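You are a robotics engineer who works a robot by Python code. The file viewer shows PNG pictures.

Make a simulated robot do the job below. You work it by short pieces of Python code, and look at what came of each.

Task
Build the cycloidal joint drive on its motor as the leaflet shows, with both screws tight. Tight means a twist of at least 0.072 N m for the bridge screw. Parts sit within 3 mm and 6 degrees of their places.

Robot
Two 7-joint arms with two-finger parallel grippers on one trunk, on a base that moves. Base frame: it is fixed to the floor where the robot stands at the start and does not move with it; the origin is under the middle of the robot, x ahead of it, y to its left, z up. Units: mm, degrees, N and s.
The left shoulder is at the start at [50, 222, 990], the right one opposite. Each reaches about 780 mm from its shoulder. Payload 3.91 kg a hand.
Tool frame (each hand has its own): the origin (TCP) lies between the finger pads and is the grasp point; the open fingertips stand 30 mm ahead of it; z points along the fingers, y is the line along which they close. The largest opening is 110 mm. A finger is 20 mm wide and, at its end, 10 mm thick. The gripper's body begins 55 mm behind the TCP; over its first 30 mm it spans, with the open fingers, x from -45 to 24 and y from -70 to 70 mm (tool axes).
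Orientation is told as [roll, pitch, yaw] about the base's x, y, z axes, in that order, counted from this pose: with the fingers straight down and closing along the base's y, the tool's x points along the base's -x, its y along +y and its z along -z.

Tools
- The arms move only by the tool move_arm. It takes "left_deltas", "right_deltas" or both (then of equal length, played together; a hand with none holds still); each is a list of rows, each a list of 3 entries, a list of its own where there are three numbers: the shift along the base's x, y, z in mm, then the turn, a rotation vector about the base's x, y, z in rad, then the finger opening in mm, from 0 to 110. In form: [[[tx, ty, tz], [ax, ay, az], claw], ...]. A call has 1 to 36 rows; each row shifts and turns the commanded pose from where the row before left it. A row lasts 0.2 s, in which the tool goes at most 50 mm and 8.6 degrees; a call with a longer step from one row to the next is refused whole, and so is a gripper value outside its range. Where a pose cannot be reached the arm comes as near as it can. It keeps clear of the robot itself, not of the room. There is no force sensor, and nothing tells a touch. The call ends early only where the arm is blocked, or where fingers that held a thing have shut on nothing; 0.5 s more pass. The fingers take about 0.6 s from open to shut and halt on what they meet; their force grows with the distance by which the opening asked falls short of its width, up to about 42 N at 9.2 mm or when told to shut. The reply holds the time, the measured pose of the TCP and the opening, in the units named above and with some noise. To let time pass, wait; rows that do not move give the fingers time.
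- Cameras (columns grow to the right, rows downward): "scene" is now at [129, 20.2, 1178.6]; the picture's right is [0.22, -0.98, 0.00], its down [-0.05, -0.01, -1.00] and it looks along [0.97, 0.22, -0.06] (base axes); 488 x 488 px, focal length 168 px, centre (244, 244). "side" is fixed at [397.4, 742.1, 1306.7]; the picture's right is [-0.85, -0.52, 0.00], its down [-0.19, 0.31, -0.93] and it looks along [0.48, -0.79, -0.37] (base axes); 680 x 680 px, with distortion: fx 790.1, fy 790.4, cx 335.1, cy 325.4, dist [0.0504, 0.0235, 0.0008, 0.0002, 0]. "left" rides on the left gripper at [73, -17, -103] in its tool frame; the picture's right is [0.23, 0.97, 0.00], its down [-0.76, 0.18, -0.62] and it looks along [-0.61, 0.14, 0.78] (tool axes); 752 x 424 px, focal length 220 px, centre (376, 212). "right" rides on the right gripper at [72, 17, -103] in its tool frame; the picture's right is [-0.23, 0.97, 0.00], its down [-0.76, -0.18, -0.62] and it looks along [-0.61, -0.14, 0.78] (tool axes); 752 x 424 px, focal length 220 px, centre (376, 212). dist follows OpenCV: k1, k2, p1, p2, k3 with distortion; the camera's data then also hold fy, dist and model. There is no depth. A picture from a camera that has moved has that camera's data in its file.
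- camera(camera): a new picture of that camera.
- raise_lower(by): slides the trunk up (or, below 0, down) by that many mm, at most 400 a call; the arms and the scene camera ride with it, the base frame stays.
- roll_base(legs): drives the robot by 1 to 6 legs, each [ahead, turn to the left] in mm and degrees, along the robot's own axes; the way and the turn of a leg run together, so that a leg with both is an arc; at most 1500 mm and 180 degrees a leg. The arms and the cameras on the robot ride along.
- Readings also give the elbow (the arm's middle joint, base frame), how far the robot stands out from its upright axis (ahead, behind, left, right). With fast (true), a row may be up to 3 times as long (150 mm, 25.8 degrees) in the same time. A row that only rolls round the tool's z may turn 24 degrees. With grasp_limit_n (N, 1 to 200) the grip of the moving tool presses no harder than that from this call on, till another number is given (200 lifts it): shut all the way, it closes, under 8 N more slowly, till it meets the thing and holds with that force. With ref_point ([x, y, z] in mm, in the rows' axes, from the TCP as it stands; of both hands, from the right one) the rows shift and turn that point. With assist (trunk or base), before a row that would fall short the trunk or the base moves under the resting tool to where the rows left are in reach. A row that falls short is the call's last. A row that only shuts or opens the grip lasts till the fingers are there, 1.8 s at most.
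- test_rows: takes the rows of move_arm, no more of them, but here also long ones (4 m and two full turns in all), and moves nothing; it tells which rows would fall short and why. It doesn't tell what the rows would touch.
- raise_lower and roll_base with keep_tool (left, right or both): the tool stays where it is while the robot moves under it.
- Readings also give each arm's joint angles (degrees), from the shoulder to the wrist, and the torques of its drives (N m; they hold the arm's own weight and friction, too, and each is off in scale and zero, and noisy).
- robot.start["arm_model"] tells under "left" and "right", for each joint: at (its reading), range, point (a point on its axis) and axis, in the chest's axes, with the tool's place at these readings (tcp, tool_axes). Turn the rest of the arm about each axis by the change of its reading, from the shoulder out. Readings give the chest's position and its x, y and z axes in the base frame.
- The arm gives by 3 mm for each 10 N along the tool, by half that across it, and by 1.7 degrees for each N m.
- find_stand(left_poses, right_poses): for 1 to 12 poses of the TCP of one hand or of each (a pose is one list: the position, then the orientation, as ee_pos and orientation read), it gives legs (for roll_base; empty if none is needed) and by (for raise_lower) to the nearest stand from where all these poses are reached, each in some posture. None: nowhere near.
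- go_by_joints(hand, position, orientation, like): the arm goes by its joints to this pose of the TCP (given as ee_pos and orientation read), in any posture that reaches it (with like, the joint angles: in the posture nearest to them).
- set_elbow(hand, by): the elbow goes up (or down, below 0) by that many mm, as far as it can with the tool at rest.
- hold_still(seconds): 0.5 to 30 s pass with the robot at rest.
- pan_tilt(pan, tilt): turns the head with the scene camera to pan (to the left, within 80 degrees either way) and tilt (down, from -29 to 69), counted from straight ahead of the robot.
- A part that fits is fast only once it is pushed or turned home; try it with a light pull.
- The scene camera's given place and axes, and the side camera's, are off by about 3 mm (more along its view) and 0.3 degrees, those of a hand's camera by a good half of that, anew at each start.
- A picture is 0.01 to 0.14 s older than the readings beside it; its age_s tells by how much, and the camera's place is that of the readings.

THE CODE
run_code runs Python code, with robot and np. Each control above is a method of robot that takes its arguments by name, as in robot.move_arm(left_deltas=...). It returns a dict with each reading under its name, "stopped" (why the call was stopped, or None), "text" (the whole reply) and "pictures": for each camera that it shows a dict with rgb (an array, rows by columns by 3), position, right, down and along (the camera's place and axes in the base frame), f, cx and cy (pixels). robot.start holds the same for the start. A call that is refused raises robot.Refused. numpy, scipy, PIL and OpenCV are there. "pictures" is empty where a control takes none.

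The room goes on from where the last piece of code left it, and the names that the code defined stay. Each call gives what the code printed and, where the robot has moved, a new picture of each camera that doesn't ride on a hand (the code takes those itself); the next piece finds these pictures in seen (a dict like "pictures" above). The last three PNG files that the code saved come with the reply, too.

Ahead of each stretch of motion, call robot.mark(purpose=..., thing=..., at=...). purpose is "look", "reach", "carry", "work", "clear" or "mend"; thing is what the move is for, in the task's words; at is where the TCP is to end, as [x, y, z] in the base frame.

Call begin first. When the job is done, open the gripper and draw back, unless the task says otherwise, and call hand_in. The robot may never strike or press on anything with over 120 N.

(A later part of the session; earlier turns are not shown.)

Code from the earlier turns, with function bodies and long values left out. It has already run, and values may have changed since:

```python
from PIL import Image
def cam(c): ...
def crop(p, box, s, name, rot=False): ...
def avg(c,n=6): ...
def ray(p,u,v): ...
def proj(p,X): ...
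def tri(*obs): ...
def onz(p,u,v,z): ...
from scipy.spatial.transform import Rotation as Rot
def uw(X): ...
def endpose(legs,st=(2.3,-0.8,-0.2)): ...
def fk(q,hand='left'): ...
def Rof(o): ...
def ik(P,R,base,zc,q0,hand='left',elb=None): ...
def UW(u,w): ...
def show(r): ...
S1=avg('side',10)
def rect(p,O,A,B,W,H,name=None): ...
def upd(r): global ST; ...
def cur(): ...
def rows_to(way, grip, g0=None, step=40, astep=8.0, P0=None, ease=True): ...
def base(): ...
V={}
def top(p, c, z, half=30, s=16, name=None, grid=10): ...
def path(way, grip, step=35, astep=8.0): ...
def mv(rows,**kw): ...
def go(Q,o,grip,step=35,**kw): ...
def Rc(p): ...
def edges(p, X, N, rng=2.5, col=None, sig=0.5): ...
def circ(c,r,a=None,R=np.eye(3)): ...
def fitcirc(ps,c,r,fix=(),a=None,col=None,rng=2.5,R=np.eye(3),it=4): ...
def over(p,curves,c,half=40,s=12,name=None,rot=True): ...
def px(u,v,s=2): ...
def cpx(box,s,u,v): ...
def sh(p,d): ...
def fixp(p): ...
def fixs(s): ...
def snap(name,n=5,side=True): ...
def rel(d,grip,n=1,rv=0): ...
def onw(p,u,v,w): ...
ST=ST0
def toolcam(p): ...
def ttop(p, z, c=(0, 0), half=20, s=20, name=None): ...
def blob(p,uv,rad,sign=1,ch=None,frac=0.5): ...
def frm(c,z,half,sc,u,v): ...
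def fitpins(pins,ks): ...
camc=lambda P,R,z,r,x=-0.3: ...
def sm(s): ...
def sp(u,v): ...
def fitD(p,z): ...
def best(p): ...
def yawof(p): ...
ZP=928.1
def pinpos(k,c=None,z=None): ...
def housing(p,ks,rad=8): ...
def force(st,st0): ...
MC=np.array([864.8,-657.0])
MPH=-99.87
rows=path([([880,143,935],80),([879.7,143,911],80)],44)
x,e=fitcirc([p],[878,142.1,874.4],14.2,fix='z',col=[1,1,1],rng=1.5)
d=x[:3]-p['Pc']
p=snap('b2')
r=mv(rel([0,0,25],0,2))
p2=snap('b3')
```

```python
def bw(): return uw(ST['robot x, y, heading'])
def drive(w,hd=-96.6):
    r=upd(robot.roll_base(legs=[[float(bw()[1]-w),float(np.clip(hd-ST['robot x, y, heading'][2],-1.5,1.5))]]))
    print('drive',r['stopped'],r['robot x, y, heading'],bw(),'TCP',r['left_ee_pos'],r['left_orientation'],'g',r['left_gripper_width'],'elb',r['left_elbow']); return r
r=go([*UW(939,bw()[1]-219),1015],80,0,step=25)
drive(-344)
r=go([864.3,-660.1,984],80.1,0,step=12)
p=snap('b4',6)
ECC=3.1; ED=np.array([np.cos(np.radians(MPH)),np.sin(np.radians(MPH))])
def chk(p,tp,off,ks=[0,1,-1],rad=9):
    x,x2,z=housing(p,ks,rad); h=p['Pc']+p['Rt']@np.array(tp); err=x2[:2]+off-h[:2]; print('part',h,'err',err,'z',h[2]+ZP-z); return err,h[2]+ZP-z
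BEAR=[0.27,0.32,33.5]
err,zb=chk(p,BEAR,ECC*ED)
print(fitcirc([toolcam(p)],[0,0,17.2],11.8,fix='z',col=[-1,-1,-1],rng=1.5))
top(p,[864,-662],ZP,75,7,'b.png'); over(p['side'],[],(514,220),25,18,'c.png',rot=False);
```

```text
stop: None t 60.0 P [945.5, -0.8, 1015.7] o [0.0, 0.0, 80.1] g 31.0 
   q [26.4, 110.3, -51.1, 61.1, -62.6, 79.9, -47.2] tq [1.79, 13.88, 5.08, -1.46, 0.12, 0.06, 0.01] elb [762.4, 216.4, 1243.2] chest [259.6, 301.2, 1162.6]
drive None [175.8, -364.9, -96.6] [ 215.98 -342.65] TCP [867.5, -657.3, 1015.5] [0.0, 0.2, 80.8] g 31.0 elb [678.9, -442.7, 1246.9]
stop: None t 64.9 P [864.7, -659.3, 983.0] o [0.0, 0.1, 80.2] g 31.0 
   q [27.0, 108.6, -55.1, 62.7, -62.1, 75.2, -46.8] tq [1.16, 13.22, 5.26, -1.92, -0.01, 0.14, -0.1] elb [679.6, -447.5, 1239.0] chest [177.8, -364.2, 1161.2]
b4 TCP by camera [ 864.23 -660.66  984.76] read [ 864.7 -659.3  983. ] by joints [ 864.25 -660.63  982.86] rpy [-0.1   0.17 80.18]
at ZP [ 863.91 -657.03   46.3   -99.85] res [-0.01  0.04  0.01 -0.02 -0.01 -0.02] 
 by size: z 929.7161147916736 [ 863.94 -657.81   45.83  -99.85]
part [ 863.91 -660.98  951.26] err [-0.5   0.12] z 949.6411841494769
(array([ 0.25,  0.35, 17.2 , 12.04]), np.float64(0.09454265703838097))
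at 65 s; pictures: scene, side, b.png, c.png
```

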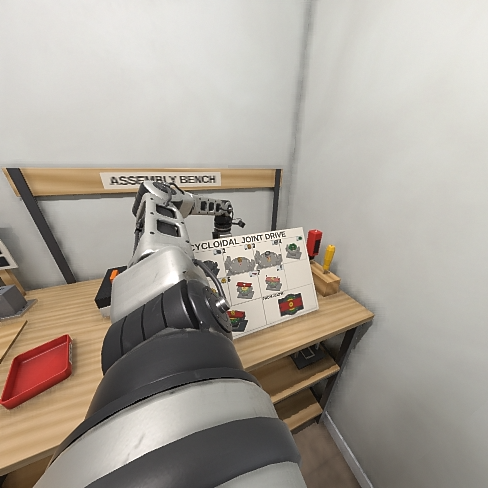

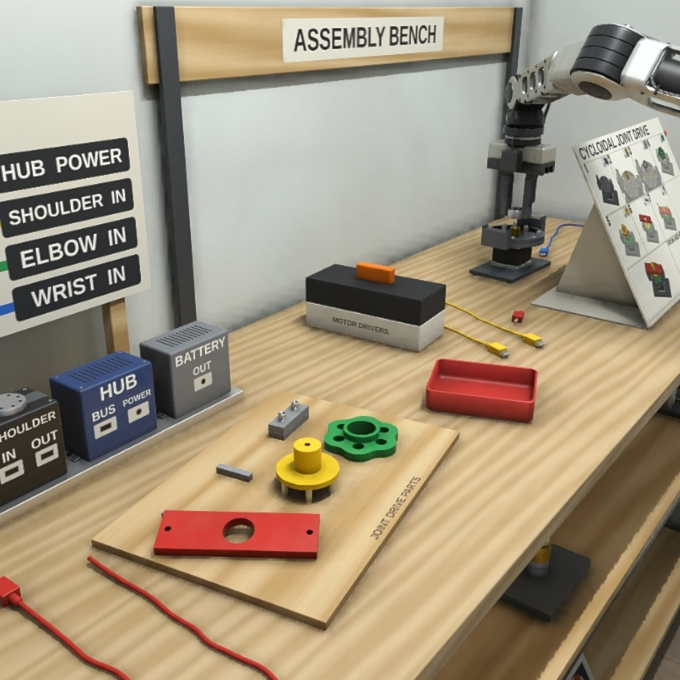

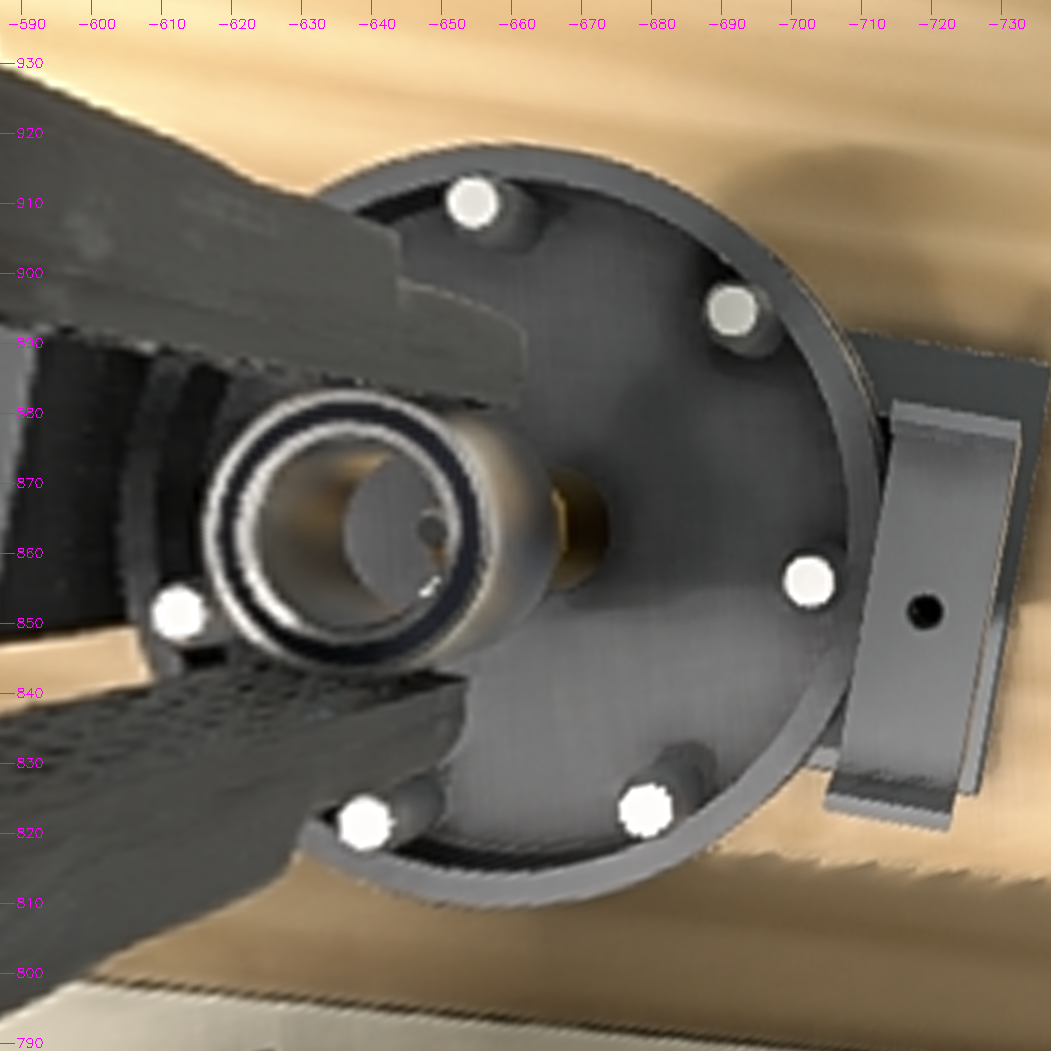

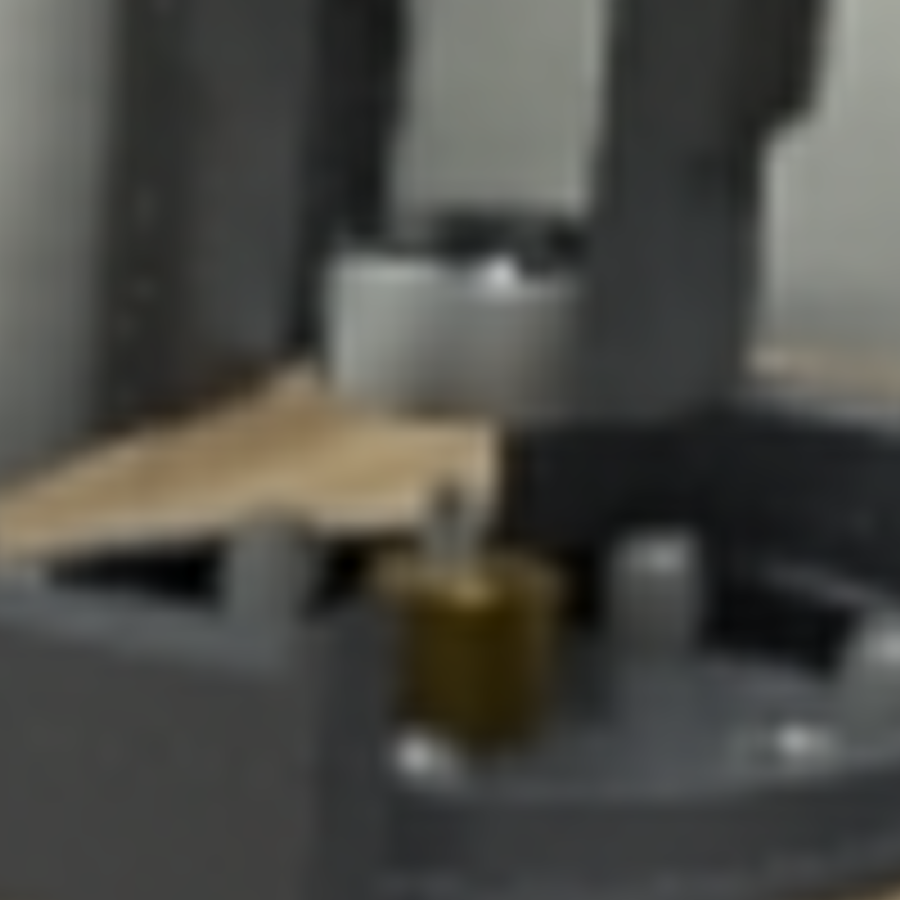

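```python
err,zb=chk(p,BEAR,ECC*ED,[0,1,2,-1,-2])
r=mv(rel([err[0],err[1],935.5-zb],0,3))
p=snap('b5',5,False); err,zb=chk(p,BEAR,ECC*ED,[0,1,-1,-2])
robot.mark(purpose='work',thing='bearing',at=[864.3,-660,949])
if np.linalg.norm(err)<1.5:
    r=mv(rel([err[0],err[1],-1],0,1)+rel([0,0,-9],0,4)); print('cmd z',zb-10)
    p=snap('b6',5); err,zb=chk(p,BEAR,ECC*ED,[0,1,-1,-2]); print('F',force(ST,V['b5']['st']))
print(fitcirc([toolcam(p)],[0,0,17.2],11.8,fix='z',col=[-1,-1,-1],rng=1.5))
Image.fromarray(np.hstack([ttop(V['b5'],17.2,half=25,s=14),ttop(p,17.2,half=25,s=14)])).save('a.png')
```

```text
at ZP [ 863.93 -657.03   46.27  -99.87] res [-0.02  0.02  0.02 -0.03 -0.02  0.05 -0.05 -0.04  0.07  0.  ] 
 by size: z 929.6093929325862 [ 863.96 -657.77   45.83  -99.87]
part [ 863.91 -660.98  951.26] err [-0.48  0.16] z 949.7479060085643
stop: None t 66.0 P [864.5, -659.4, 969.7] o [-0.1, 0.1, 80.2] g 31.0 
   q [27.1, 108.0, -57.2, 63.2, -61.6, 73.0, -46.8] tq [1.9, 13.76, 5.22, -1.77, 0.06, 0.17, -0.04] elb [682.4, -448.2, 1236.8] chest [177.7, -364.1, 1161.2]
b5 TCP by camera [ 864.09 -659.33  970.15] read [ 864.5 -659.4  969.7] by joints [ 863.88 -659.17  969.11] rpy [-0.05  0.11 80.16]
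at ZP [ 864.3  -657.47   45.92  -99.75] res [-0.04  0.02  0.1  -0.05 -0.    0.2  -0.06 -0.16] 
 by size: z 928.3918035068883 [ 864.3  -657.62   45.83  -99.75]
part [ 863.75 -659.61  936.65] err [ 0.02 -1.07] z 936.3612044104026
stop: None t 67.1 P [863.3, -660.4, 966.5] o [-0.2, 0.2, 80.2] g 30.8 
   q [26.9, 107.3, -57.2, 62.8, -61.8, 72.5, -46.8] tq [-0.14, 9.37, 2.93, -0.98, 0.02, -0.02, -0.07] elb [681.8, -450.2, 1228.8] chest [178.1, -363.9, 1162.0]
cmd z 926.3612044104026
b6 TCP by camera [ 863.45 -660.32  966.54] read [ 863.3 -660.4  966.5] by joints [ 864.88 -661.03  965.7 ] rpy [-0.32  0.22 80.31]
at ZP [ 863.18 -656.92   45.79  -98.8 ] res [-0.12  0.19  0.46 -0.38  0.08  0.94 -0.42 -0.75] 
 by size: z 927.9746934496218 [ 863.18 -656.85   45.83  -98.8 ]
part [ 863.25 -660.69  933.04] err [-0.6   0.78] z 933.1651958414134
F [-1.04  0.52 10.31]
(array([ 0.27,  0.33, 17.2 , 12.03]), np.float64(0.10657903079194574))
at 67 s; pictures: scene, side, a.png
```

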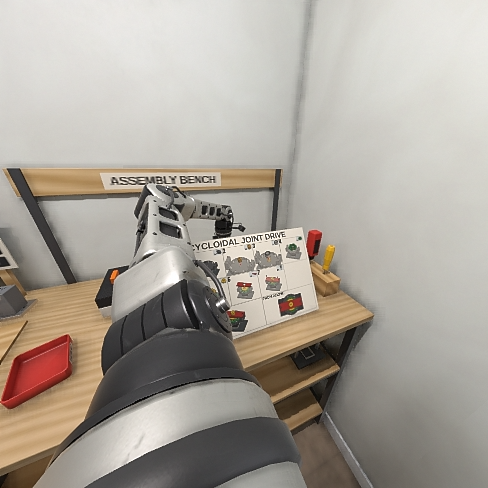

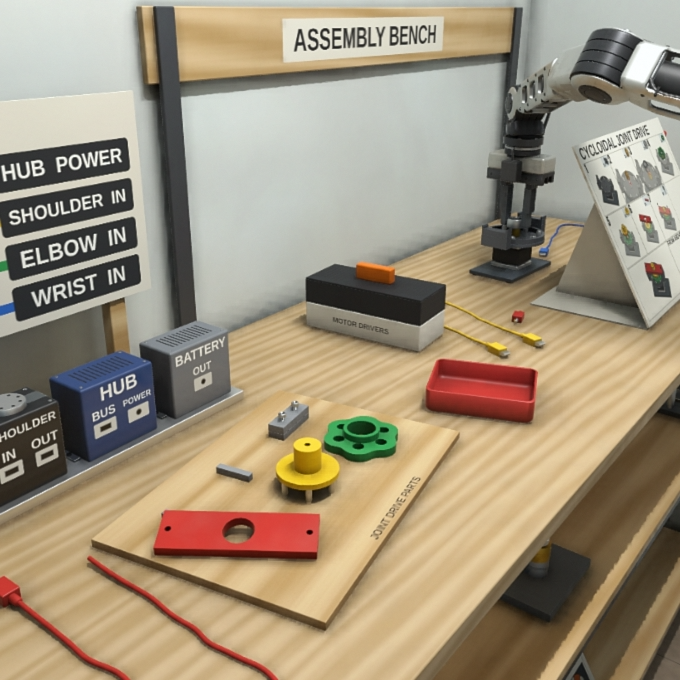

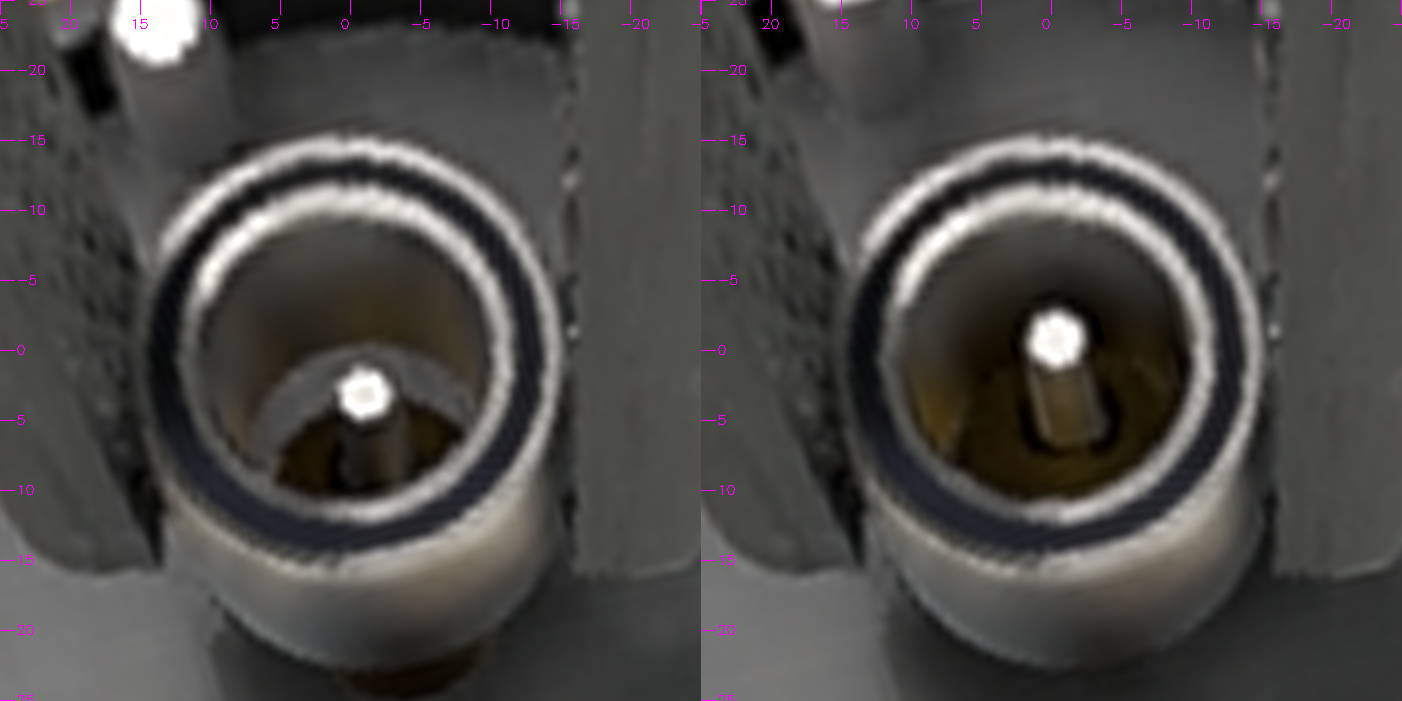

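```python
import io,contextlib
def quiet(f,*a,**k):
    with contextlib.redirect_stdout(io.StringIO()): return f(*a,**k)
def reg(p,ks,rad=9):
    # the view moved into the motor model's frame
    x,x2,z=quiet(housing,p,ks,rad); R=Rot.from_euler('z',MPH-x2[3],degrees=True).as_matrix()
    q=dict(p); o=np.array([x2[0],x2[1],z]); O=np.array([*MC,ZP])
    q['position']=R@(p['position']-o)+O; q['Pc']=R@(p['Pc']-o)+O; q['Rt']=R@p['Rt']
    for k in ['right','down','along']: q[k]=R@p[k]
    return q
G={k:reg(V[k],ks,rad) for k,ks,rad in [('m1',[0,1,2,-1],7),('m2',[0,1,2,-1,-2],8),('m3',[0,1,2,-1,-2],9),('m4',[0,1,2,-1,-2],9),('m5',[0,1,2,-1,-2],10),('m6',[0,1,2,-1,-2],10),('m7',[0,1,2,-1,-2],10),('m8',[0,1,2,-1,-2],10),('m9',[0,1,-1],7),('b4',[0,1,2,-1,-2],8)]}
PH1,res=tri(*[(q,*blob(q,proj(q,[853.7,-719.7,942])[0],8,-1)) for q in G.values()]); print('post hole',PH1,res,np.linalg.norm(PH1[:2]-MC))
for k in ['m1','m4','m5','m6','m7','m9']:
    q=G[k]; o,d=ray(q,*blob(q,proj(q,[*MC,944])[0],7 if k not in('m1','m9') else 4,ch=[0,0,1])); t=(MC-o[:2])@d[:2]/(d[:2]@d[:2]); print(k,o+t*d)
for k in ['b4','b5','b6']:
    q=reg(V[k],[0,1,-1]); h=q['Pc']+q['Rt']@BEAR; print(k,'err',MC+ECC*ED-h[:2],h[2], 'hole res',blob(q,proj(q,PH1)[0],8,-1)-proj(q,PH1)[0],'pilot',onz(q,*blob(q,proj(q,[*MC,944])[0],7,ch=[0,0,1]),944.1)[:2]-MC)
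print(fitcirc([G['m9']],[864.3,-660,933.3],9.3,fix='z',a=np.r_[-60:70:5,115:235:5],rng=1.5))
for k in ['m3','m4','m5','m6']: print(fitcirc([toolcam(V[k])],[-1.4,0.2,16],9.2,fix='z',a=np.r_[30:80:5,110:160:5,200:240:5,290:330:5],rng=1.5,col=[-1,-1,0]))
```

```text
post hole [ 853.89 -719.83  941.73] [array([ 0., -0.]), array([0. , 0.1]), array([ 0., -0.]), array([-0. ,  0.2]), array([-0.3, -0.1]), array([0.2, 0.1]), array([ 0. , -0.1]), array([ 0.1, -0.1]), array([-0.1,  0. ]), array([ 0.1, -0. ])] 63.76537336854632
m1 [ 864.73 -657.    944.15]
m4 [ 864.8  -657.    943.86]
m5 [ 864.8  -657.    944.09]
m6 [ 864.81 -657.    944.04]
m7 [ 864.79 -657.    944.12]
m9 [ 864.8  -657.    944.52]
b4 err [-0.5   0.12] 949.6411841494769 hole res [-0.1   0.09] pilot [ 2.56 -4.39]
b5 err [ 0.17 -1.12] 936.0417053994605 hole res [-0.11  0.09] pilot [-0.03 -0.06]
b6 err [0.2  0.58] 932.0040099455629 hole res [ 0.09 -0.02] pilot [-0.05 -0.1 ]
(array([ 864.35, -660.  ,  933.3 ,    9.25]), np.float64(0.19318470383427014))
(array([-1.49,  0.15, 16.  ,  9.13]), np.float64(0.17920785698961575))
(array([-1.49,  0.15, 16.  ,  9.14]), np.float64(0.16222071830650106))
(array([-1.49,  0.14, 16.  ,  9.13]), np.float64(0.19495334175035223))
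(array([-1.5 ,  0.16, 16.  ,  9.14]), np.float64(0.1688346705999847))
at 67 s; pictures: none, as the robot has not moved
```

```python
ECC=3.0
def chk(p,tp,off,ks=[0,1,-1],rad=9,ref=None):
    q=reg(p,ks,rad); h=q['Pc']+q['Rt']@np.array(tp); err=MC+off-h[:2]
    print('   err',err,'z %.2f'%h[2],'yaw %.2f'%yawof(q)[2],'hole res',blob(q,proj(q,PH1)[0],8,-1)-proj(q,PH1)[0],'F',None if ref is None else force(p['st'],V[ref]['st'])); return err,h[2]
r=mv(rel([0.1,0.3,3.5],0,1)+rel([0.1,0.4,0],0,1)+rel([0,0,-3.5],0,2))
p=snap('b7',5,False); err,zb=chk(p,BEAR,ECC*ED,ref='b5')
ttop(p,17.2,half=25,s=14,name='a.png');
```

```text
stop: None t 68.1 P [863.4, -660.3, 966.2] o [-0.2, 0.3, 80.2] g 30.8 
   q [27.0, 107.3, -57.4, 62.8, -61.5, 72.3, -47.0] tq [0.06, 9.96, 2.46, -1.15, -0.33, 0.2, -0.04] elb [681.8, -450.2, 1228.8] chest [177.9, -364.0, 1161.9]
b7 TCP by camera [ 864.62 -660.81  966.12] read [ 863.4 -660.3  966.2] by joints [ 864.5  -661.52  965.21] rpy [-0.23  0.4  80.17]
   err [0.14 0.75] z 931.70 yaw 80.23 hole res [-0.06  0.02] F [-1.66 -1.34  9.96]
at 68 s; pictures: scene, side, a.png
```

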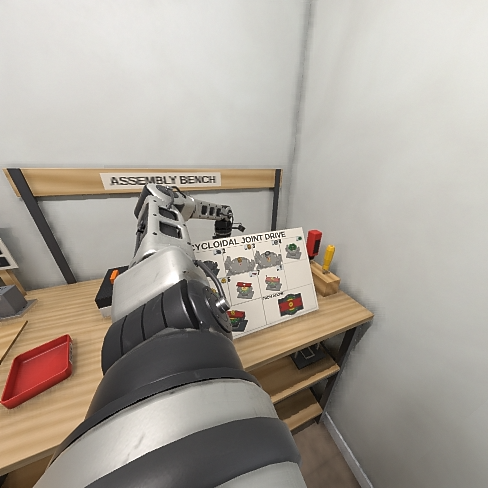

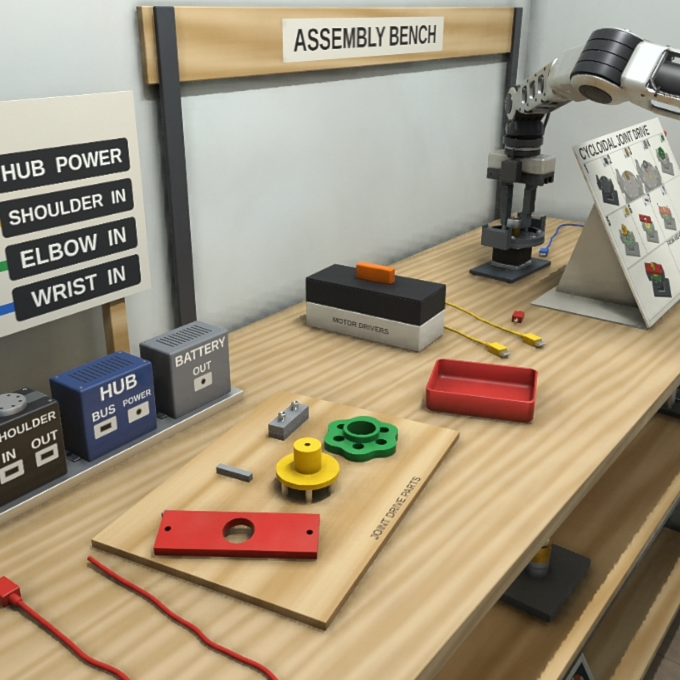

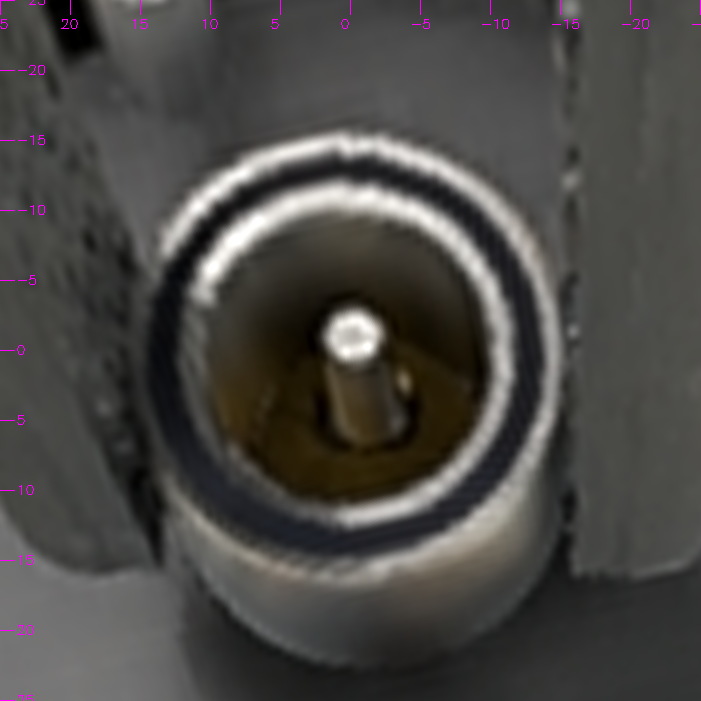

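```python
def sview(k,curves,c=(514,217),half=14,s=26):
    return over(sm(V[k]['side']),curves,c,half,s,rot=False)
def ring(q,t,r): return circ(q['Pc']+q['Rt']@np.array(t,float),r)[0]
a=sview('m2',[ring(G['m2'],[-1.5,.2,16],9.15),ring(G['m2'],[-1.5,.2,33],10)])
b=sview('b4',[ring(G['b4'],[.27,.3,17.2],15.3),ring(G['b4'],[.27,.3,33.2],15.6)])
Image.fromarray(np.hstack([a,b])).save('a.png')
q=reg(V['b6'],[0,1,-1])
a=sview('b6',[ring(q,[.27,.3,17.2],15.3),ring(q,[.27,.3,33.2],15.6)],c=(514,226))
b=sview('b4',[circ([*(MC+3*ED),933.3],9.15)[0]],c=(514,226))
Image.fromarray(np.hstack([a,b])).save('b.png')
```

```text
at 68 s; pictures: a.png, b.png
```

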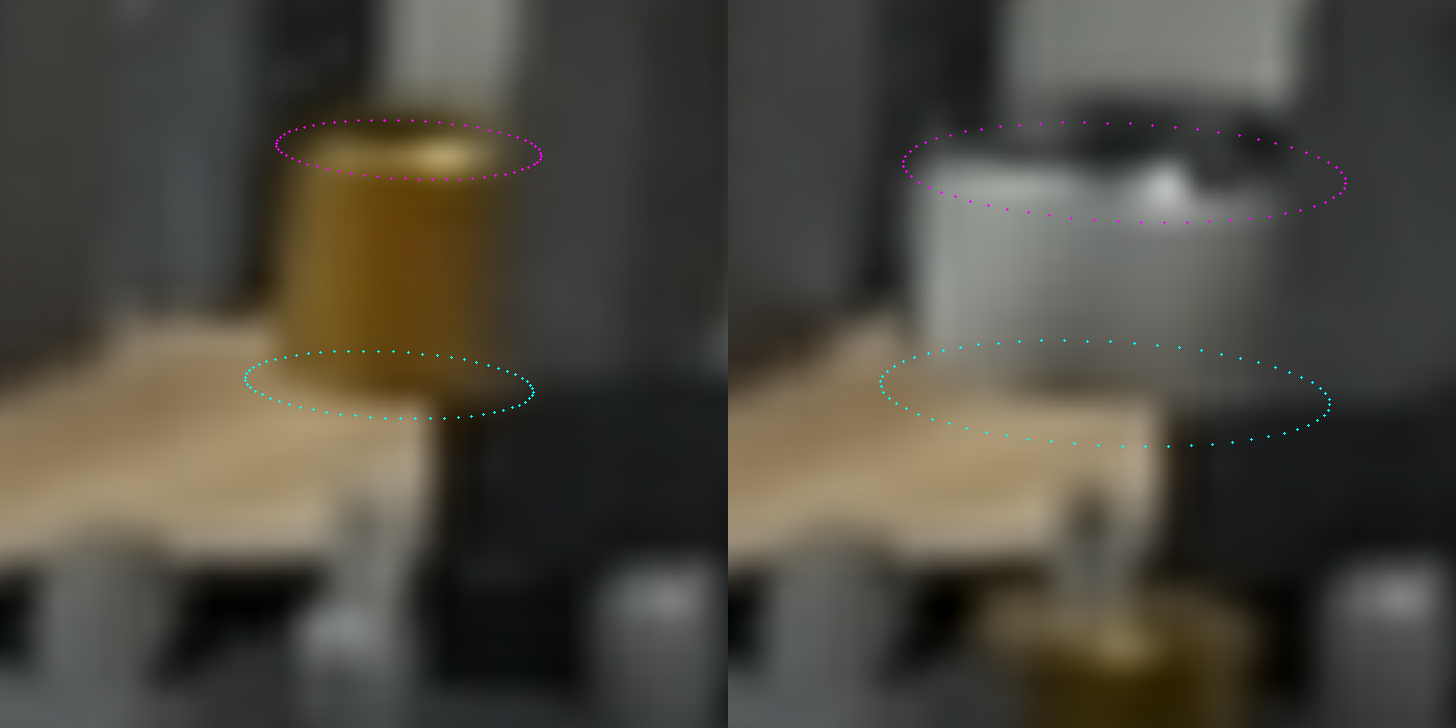

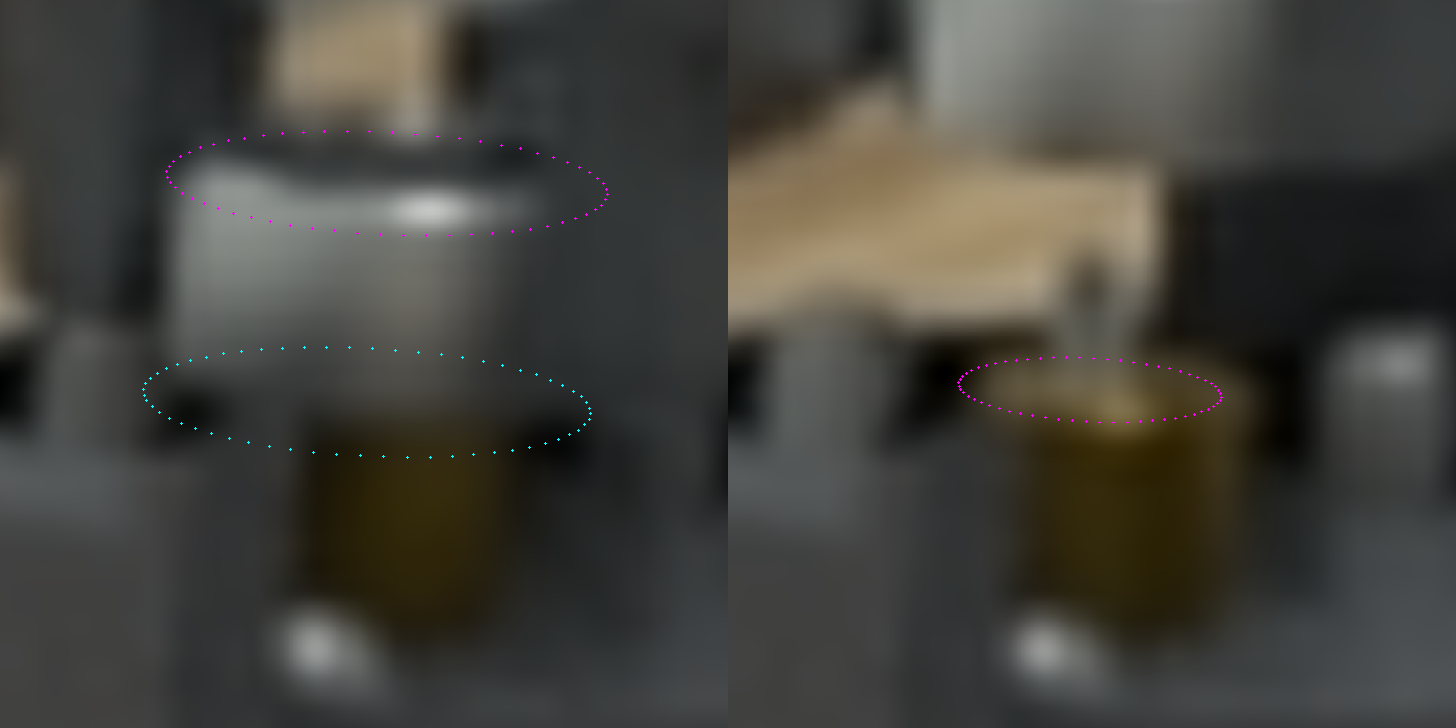

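```python
def sm(s): q=dict(s); q['cx']=335.1+1.7-1.4+0.8; q['cy']=325.4-2.1+0.9-0.45; return q
BEAR=[0.85,0.22,31.6]
robot.mark(purpose='mend',thing='bearing',at=[864.3,-660,967])
r=mv(rel([0,0.2,6.8],0,3))
p=snap('b8',5,False); err,zb=chk(p,BEAR,ECC*ED,ref='b5')
print(fitcirc([toolcam(p)],[0,0,17.2],11.8,fix='z',col=[-1,-1,-1],rng=1.5))
ttop(p,16.3,half=25,s=14,name='a.png');
```

```text
stop: None t 69.1 P [864.3, -659.3, 966.9] o [-0.1, 0.1, 80.2] g 30.8 
   q [26.9, 107.6, -57.1, 62.9, -61.7, 72.8, -46.9] tq [1.26, 13.83, 5.46, -2.04, 0.03, 0.24, -0.08] elb [682.3, -446.9, 1231.5] chest [177.8, -364.2, 1161.4]
b8 TCP by camera [ 864.39 -659.67  968.32] read [ 864.3 -659.3  966.9] by joints [ 864.37 -660.28  966.85] rpy [-0.03  0.13 80.13]
   err [-0.12  0.33] z 934.88 yaw 80.16 hole res [-0.02  0.08] F [ 0.04 -0.35 -0.54]
(array([ 0.34,  0.4 , 17.2 , 12.16]), np.float64(0.14298289983677814))
at 69 s; pictures: scene, side, a.png
```

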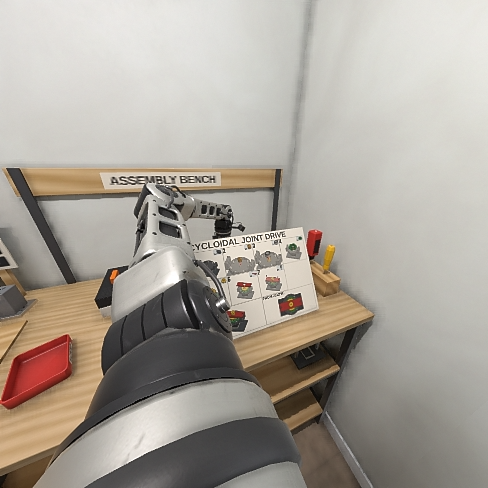

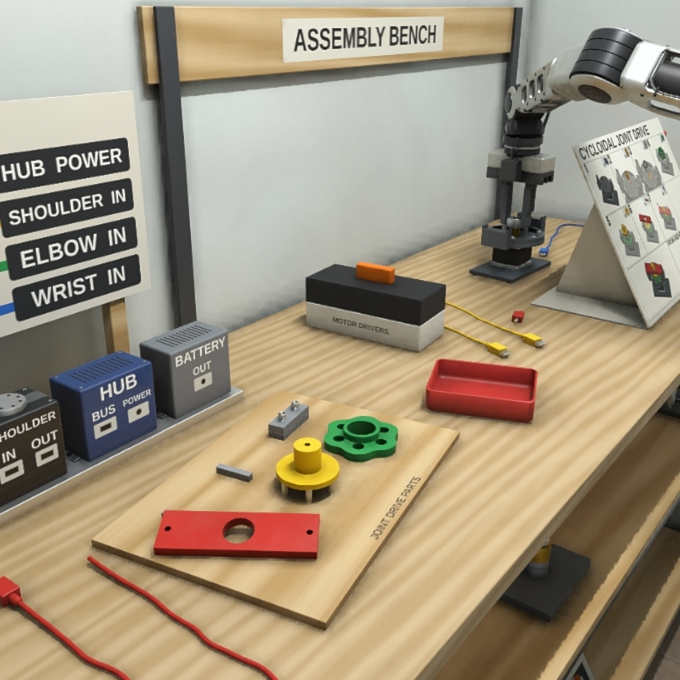

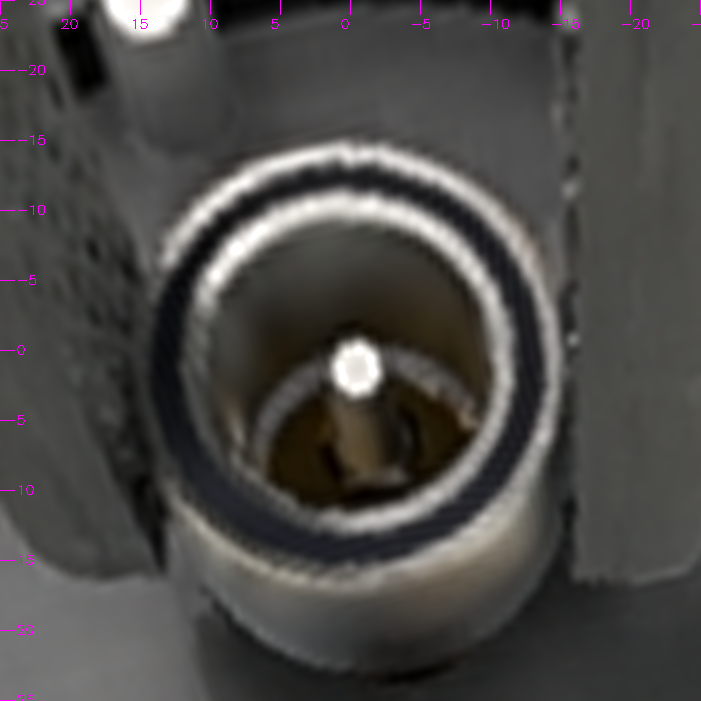

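```python
robot.mark(purpose='work',thing='bearing',at=[864.3,-660,948])
r=mv(rel([-0.1,0.3,-1],0,1)+rel([0,0,-6],0,4)); print('cmd z',zb-7)
p=snap('b9',5,False); err,zb=chk(p,BEAR,ECC*ED,ref='b5')
print(fitcirc([toolcam(p)],[0,0,17.2],11.8,fix='z',col=[-1,-1,-1],rng=1.5))
ttop(p,16.3,half=25,s=14,name='a.png');
```

```text
stop: None t 70.2 P [865.7, -659.2, 960.0] o [-0.1, 0.1, 80.2] g 30.8 
   q [26.8, 107.1, -57.8, 62.8, -61.5, 71.9, -47.0] tq [1.1, 13.28, 5.19, -1.88, 0.01, 0.03, -0.03] elb [685.2, -450.4, 1229.6] chest [177.9, -364.2, 1161.5]
cmd z 927.8839824893219
b9 TCP by camera [ 864.08 -659.85  960.57] read [ 865.7 -659.2  960. ] by joints [ 864.57 -660.42  960.25] rpy [-0.05  0.17 80.23]
   err [-0.45  0.57] z 928.49 yaw 80.20 hole res [-0.13  0.13] F [-0.71  0.41  1.24]
(array([ 0.35,  0.4 , 17.2 , 12.18]), np.float64(0.14639300446740441))
at 70 s; pictures: scene, side, a.png
```

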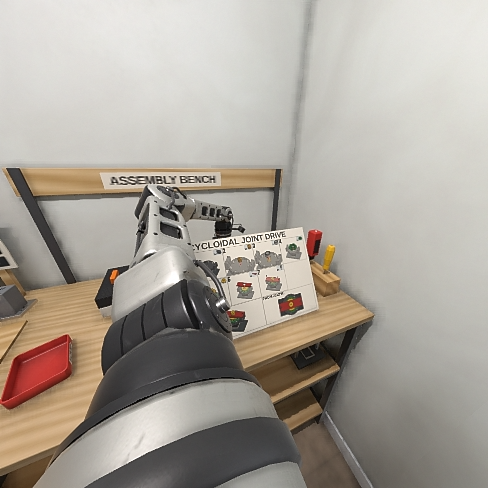

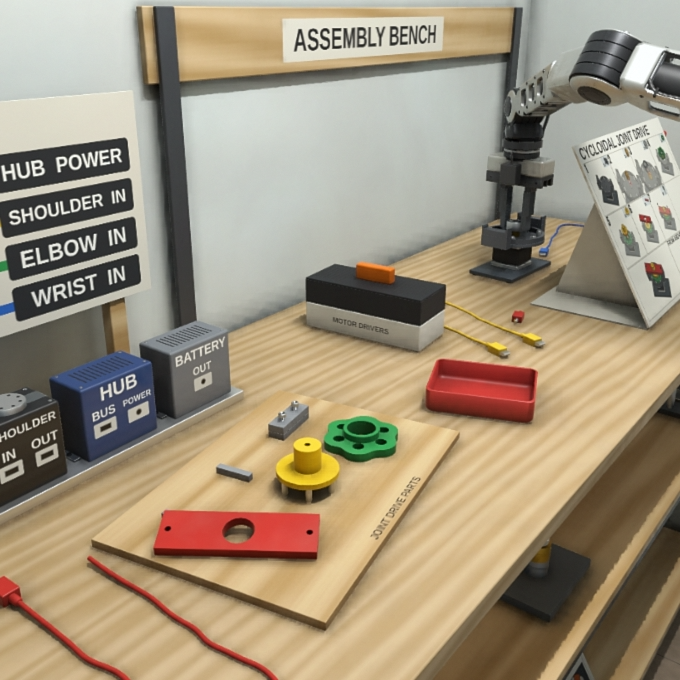

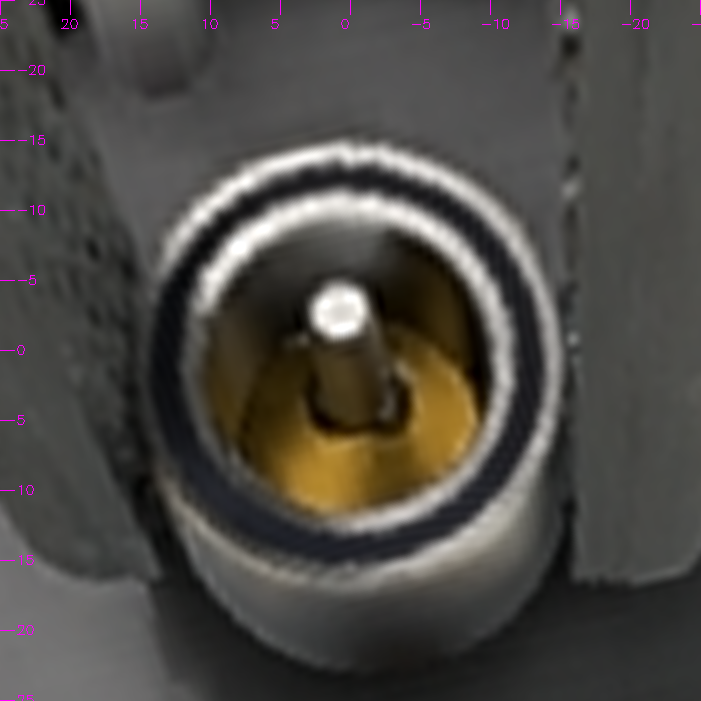

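```python
r=mv(rel([-0.2,0.3,-11.5],0,4)+rel([0,0,-8],0,3)); print('cmd z',927.9-19.5)
p=snap('b10',5); err,zb=chk(p,BEAR,ECC*ED,rad=10,ref='b5')
print(fitcirc([toolcam(p)],[0,0,17.2],11.8,fix='z',col=[-1,-1,-1],rng=1.5))
ttop(p,16.3,half=25,s=14,name='a.png'); over(p['side'],[],(514,225),25,18,'c.png',rot=False);
```

```text
stop: None t 71.8 P [863.4, -658.8, 947.3] o [-0.2, 0.4, 80.2] g 30.8 
   q [26.9, 106.3, -59.8, 62.9, -60.8, 69.6, -47.3] tq [-0.76, 8.03, 2.14, -0.74, -0.11, -0.21, -0.02] elb [684.8, -447.3, 1227.5] chest [177.8, -362.3, 1162.2]
cmd z 908.4
b10 TCP by camera [ 864.11 -659.05  947.53] read [ 863.4 -658.8  947.3] by joints [ 864.93 -658.    948.28] rpy [-0.26  0.47 80.27]
   err [ 0.35 -0.49] z 915.91 yaw 80.24 hole res [0.01 0.05] F [-2.27  0.89 14.22]
(array([ 0.08,  0.36, 17.2 , 12.09]), np.float64(0.2122908665198265))
at 72 s; pictures: scene, side, a.png, c.png
```

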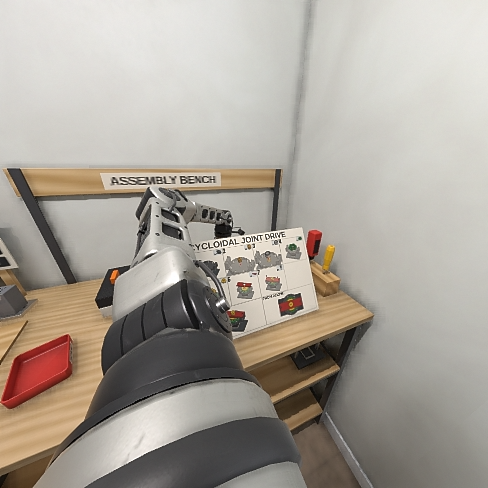

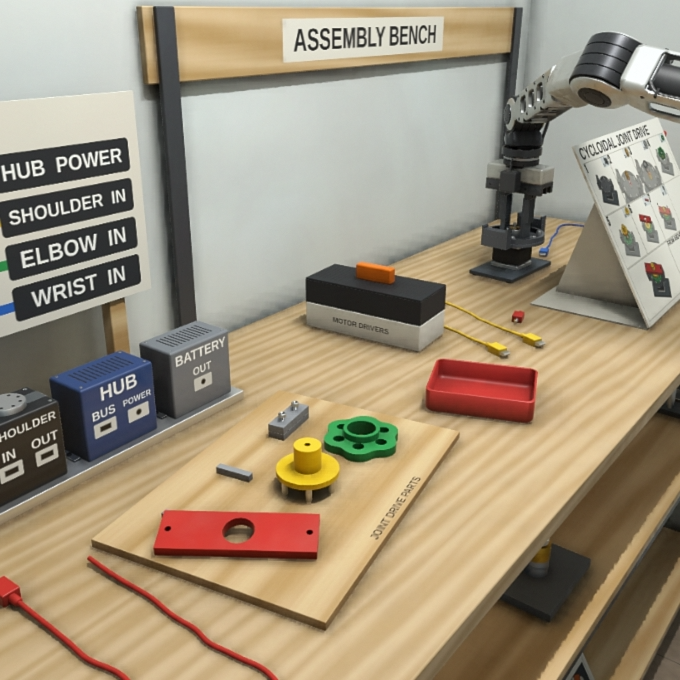

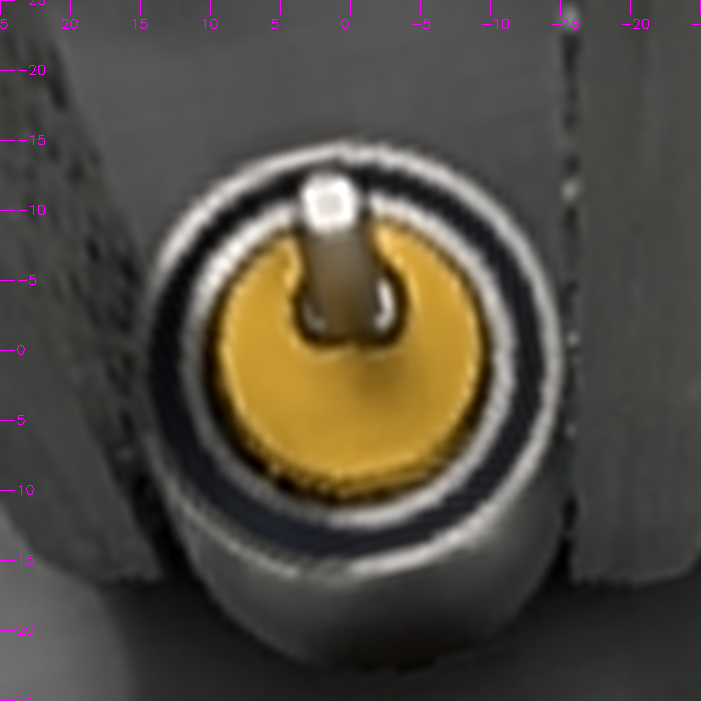

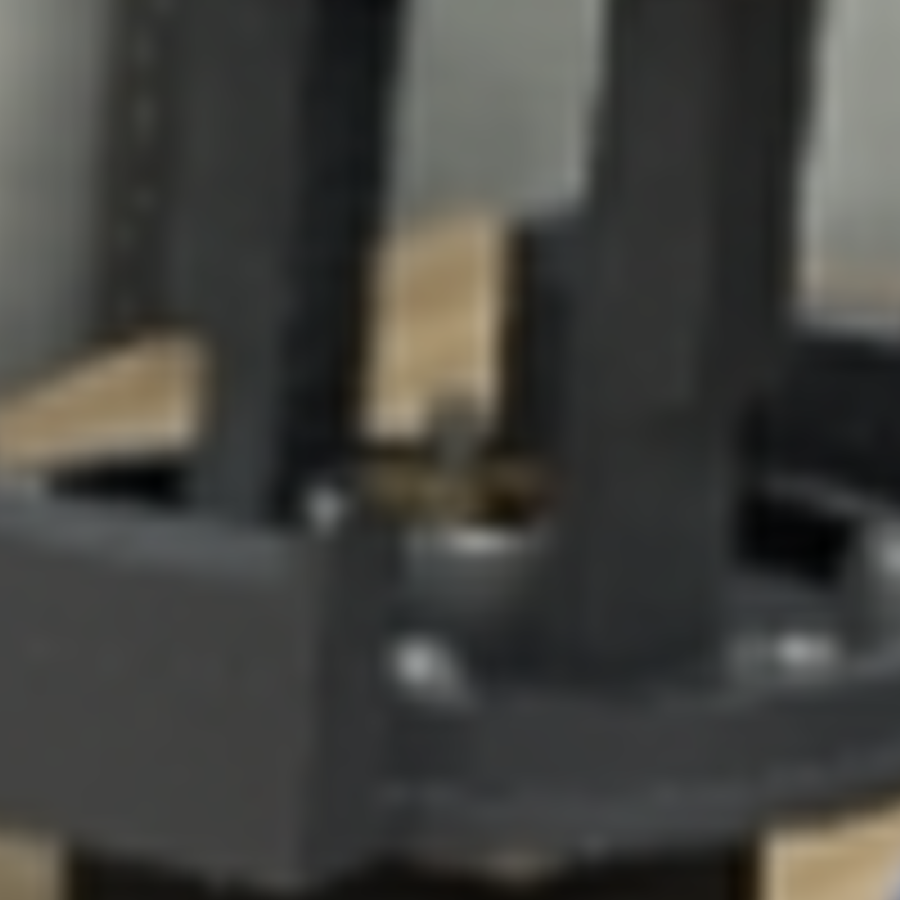

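```python
robot.mark(purpose='clear',thing='bearing',at=[864,-660,1015])
r=mv(rel([0,0,5.5],0,1)+rel([0,0,0],42)+rel([0,0,30],50,2)+rel([0,0,40],52,1))
p=snap('b11',5); q=reg(p,[0,1,-1],7)
print('bearing top',fitcirc([q],[*(MC+3*ED),931.3],11.9,fix='z',col=[-1,-1,-1],rng=1.5),MC+3*ED)
top(q,[864,-660],931.5,25,14,'a.png')
Image.fromarray(np.hstack([top(S1,[778,72],868,55,6),top(V['a5'],[778,72],868,55,6)])).save('b.png')
Image.fromarray(np.hstack([top(V['a1'],[778,72],868,55,6),over(S1,[],(361,437),55,6,rot=False)[[*range(660),659]]])).save('c.png')
```

```text
stop: None t 73.7 P [863.1, -659.2, 1015.7] o [0.0, -0.2, 79.9] g 53.1 
   q [25.8, 110.9, -50.7, 62.5, -62.3, 79.4, -47.1] tq [1.69, 13.53, 5.06, -1.62, 0.04, 0.11, -0.03] elb [679.0, -442.1, 1249.5] chest [177.5, -363.2, 1162.4]
b11 TCP by camera [ 863.12 -659.96 1016.2 ] read [ 863.1 -659.2 1015.7] by joints [ 862.66 -659.49 1016.7 ] rpy [-0.05 -0.09 79.73]
bearing top (array([ 864.06, -659.44,  931.3 ,   12.01]), np.float64(0.06834777830979136)) [ 864.29 -659.96]
at 74 s; pictures: scene, side, a.png, b.png, c.png
```

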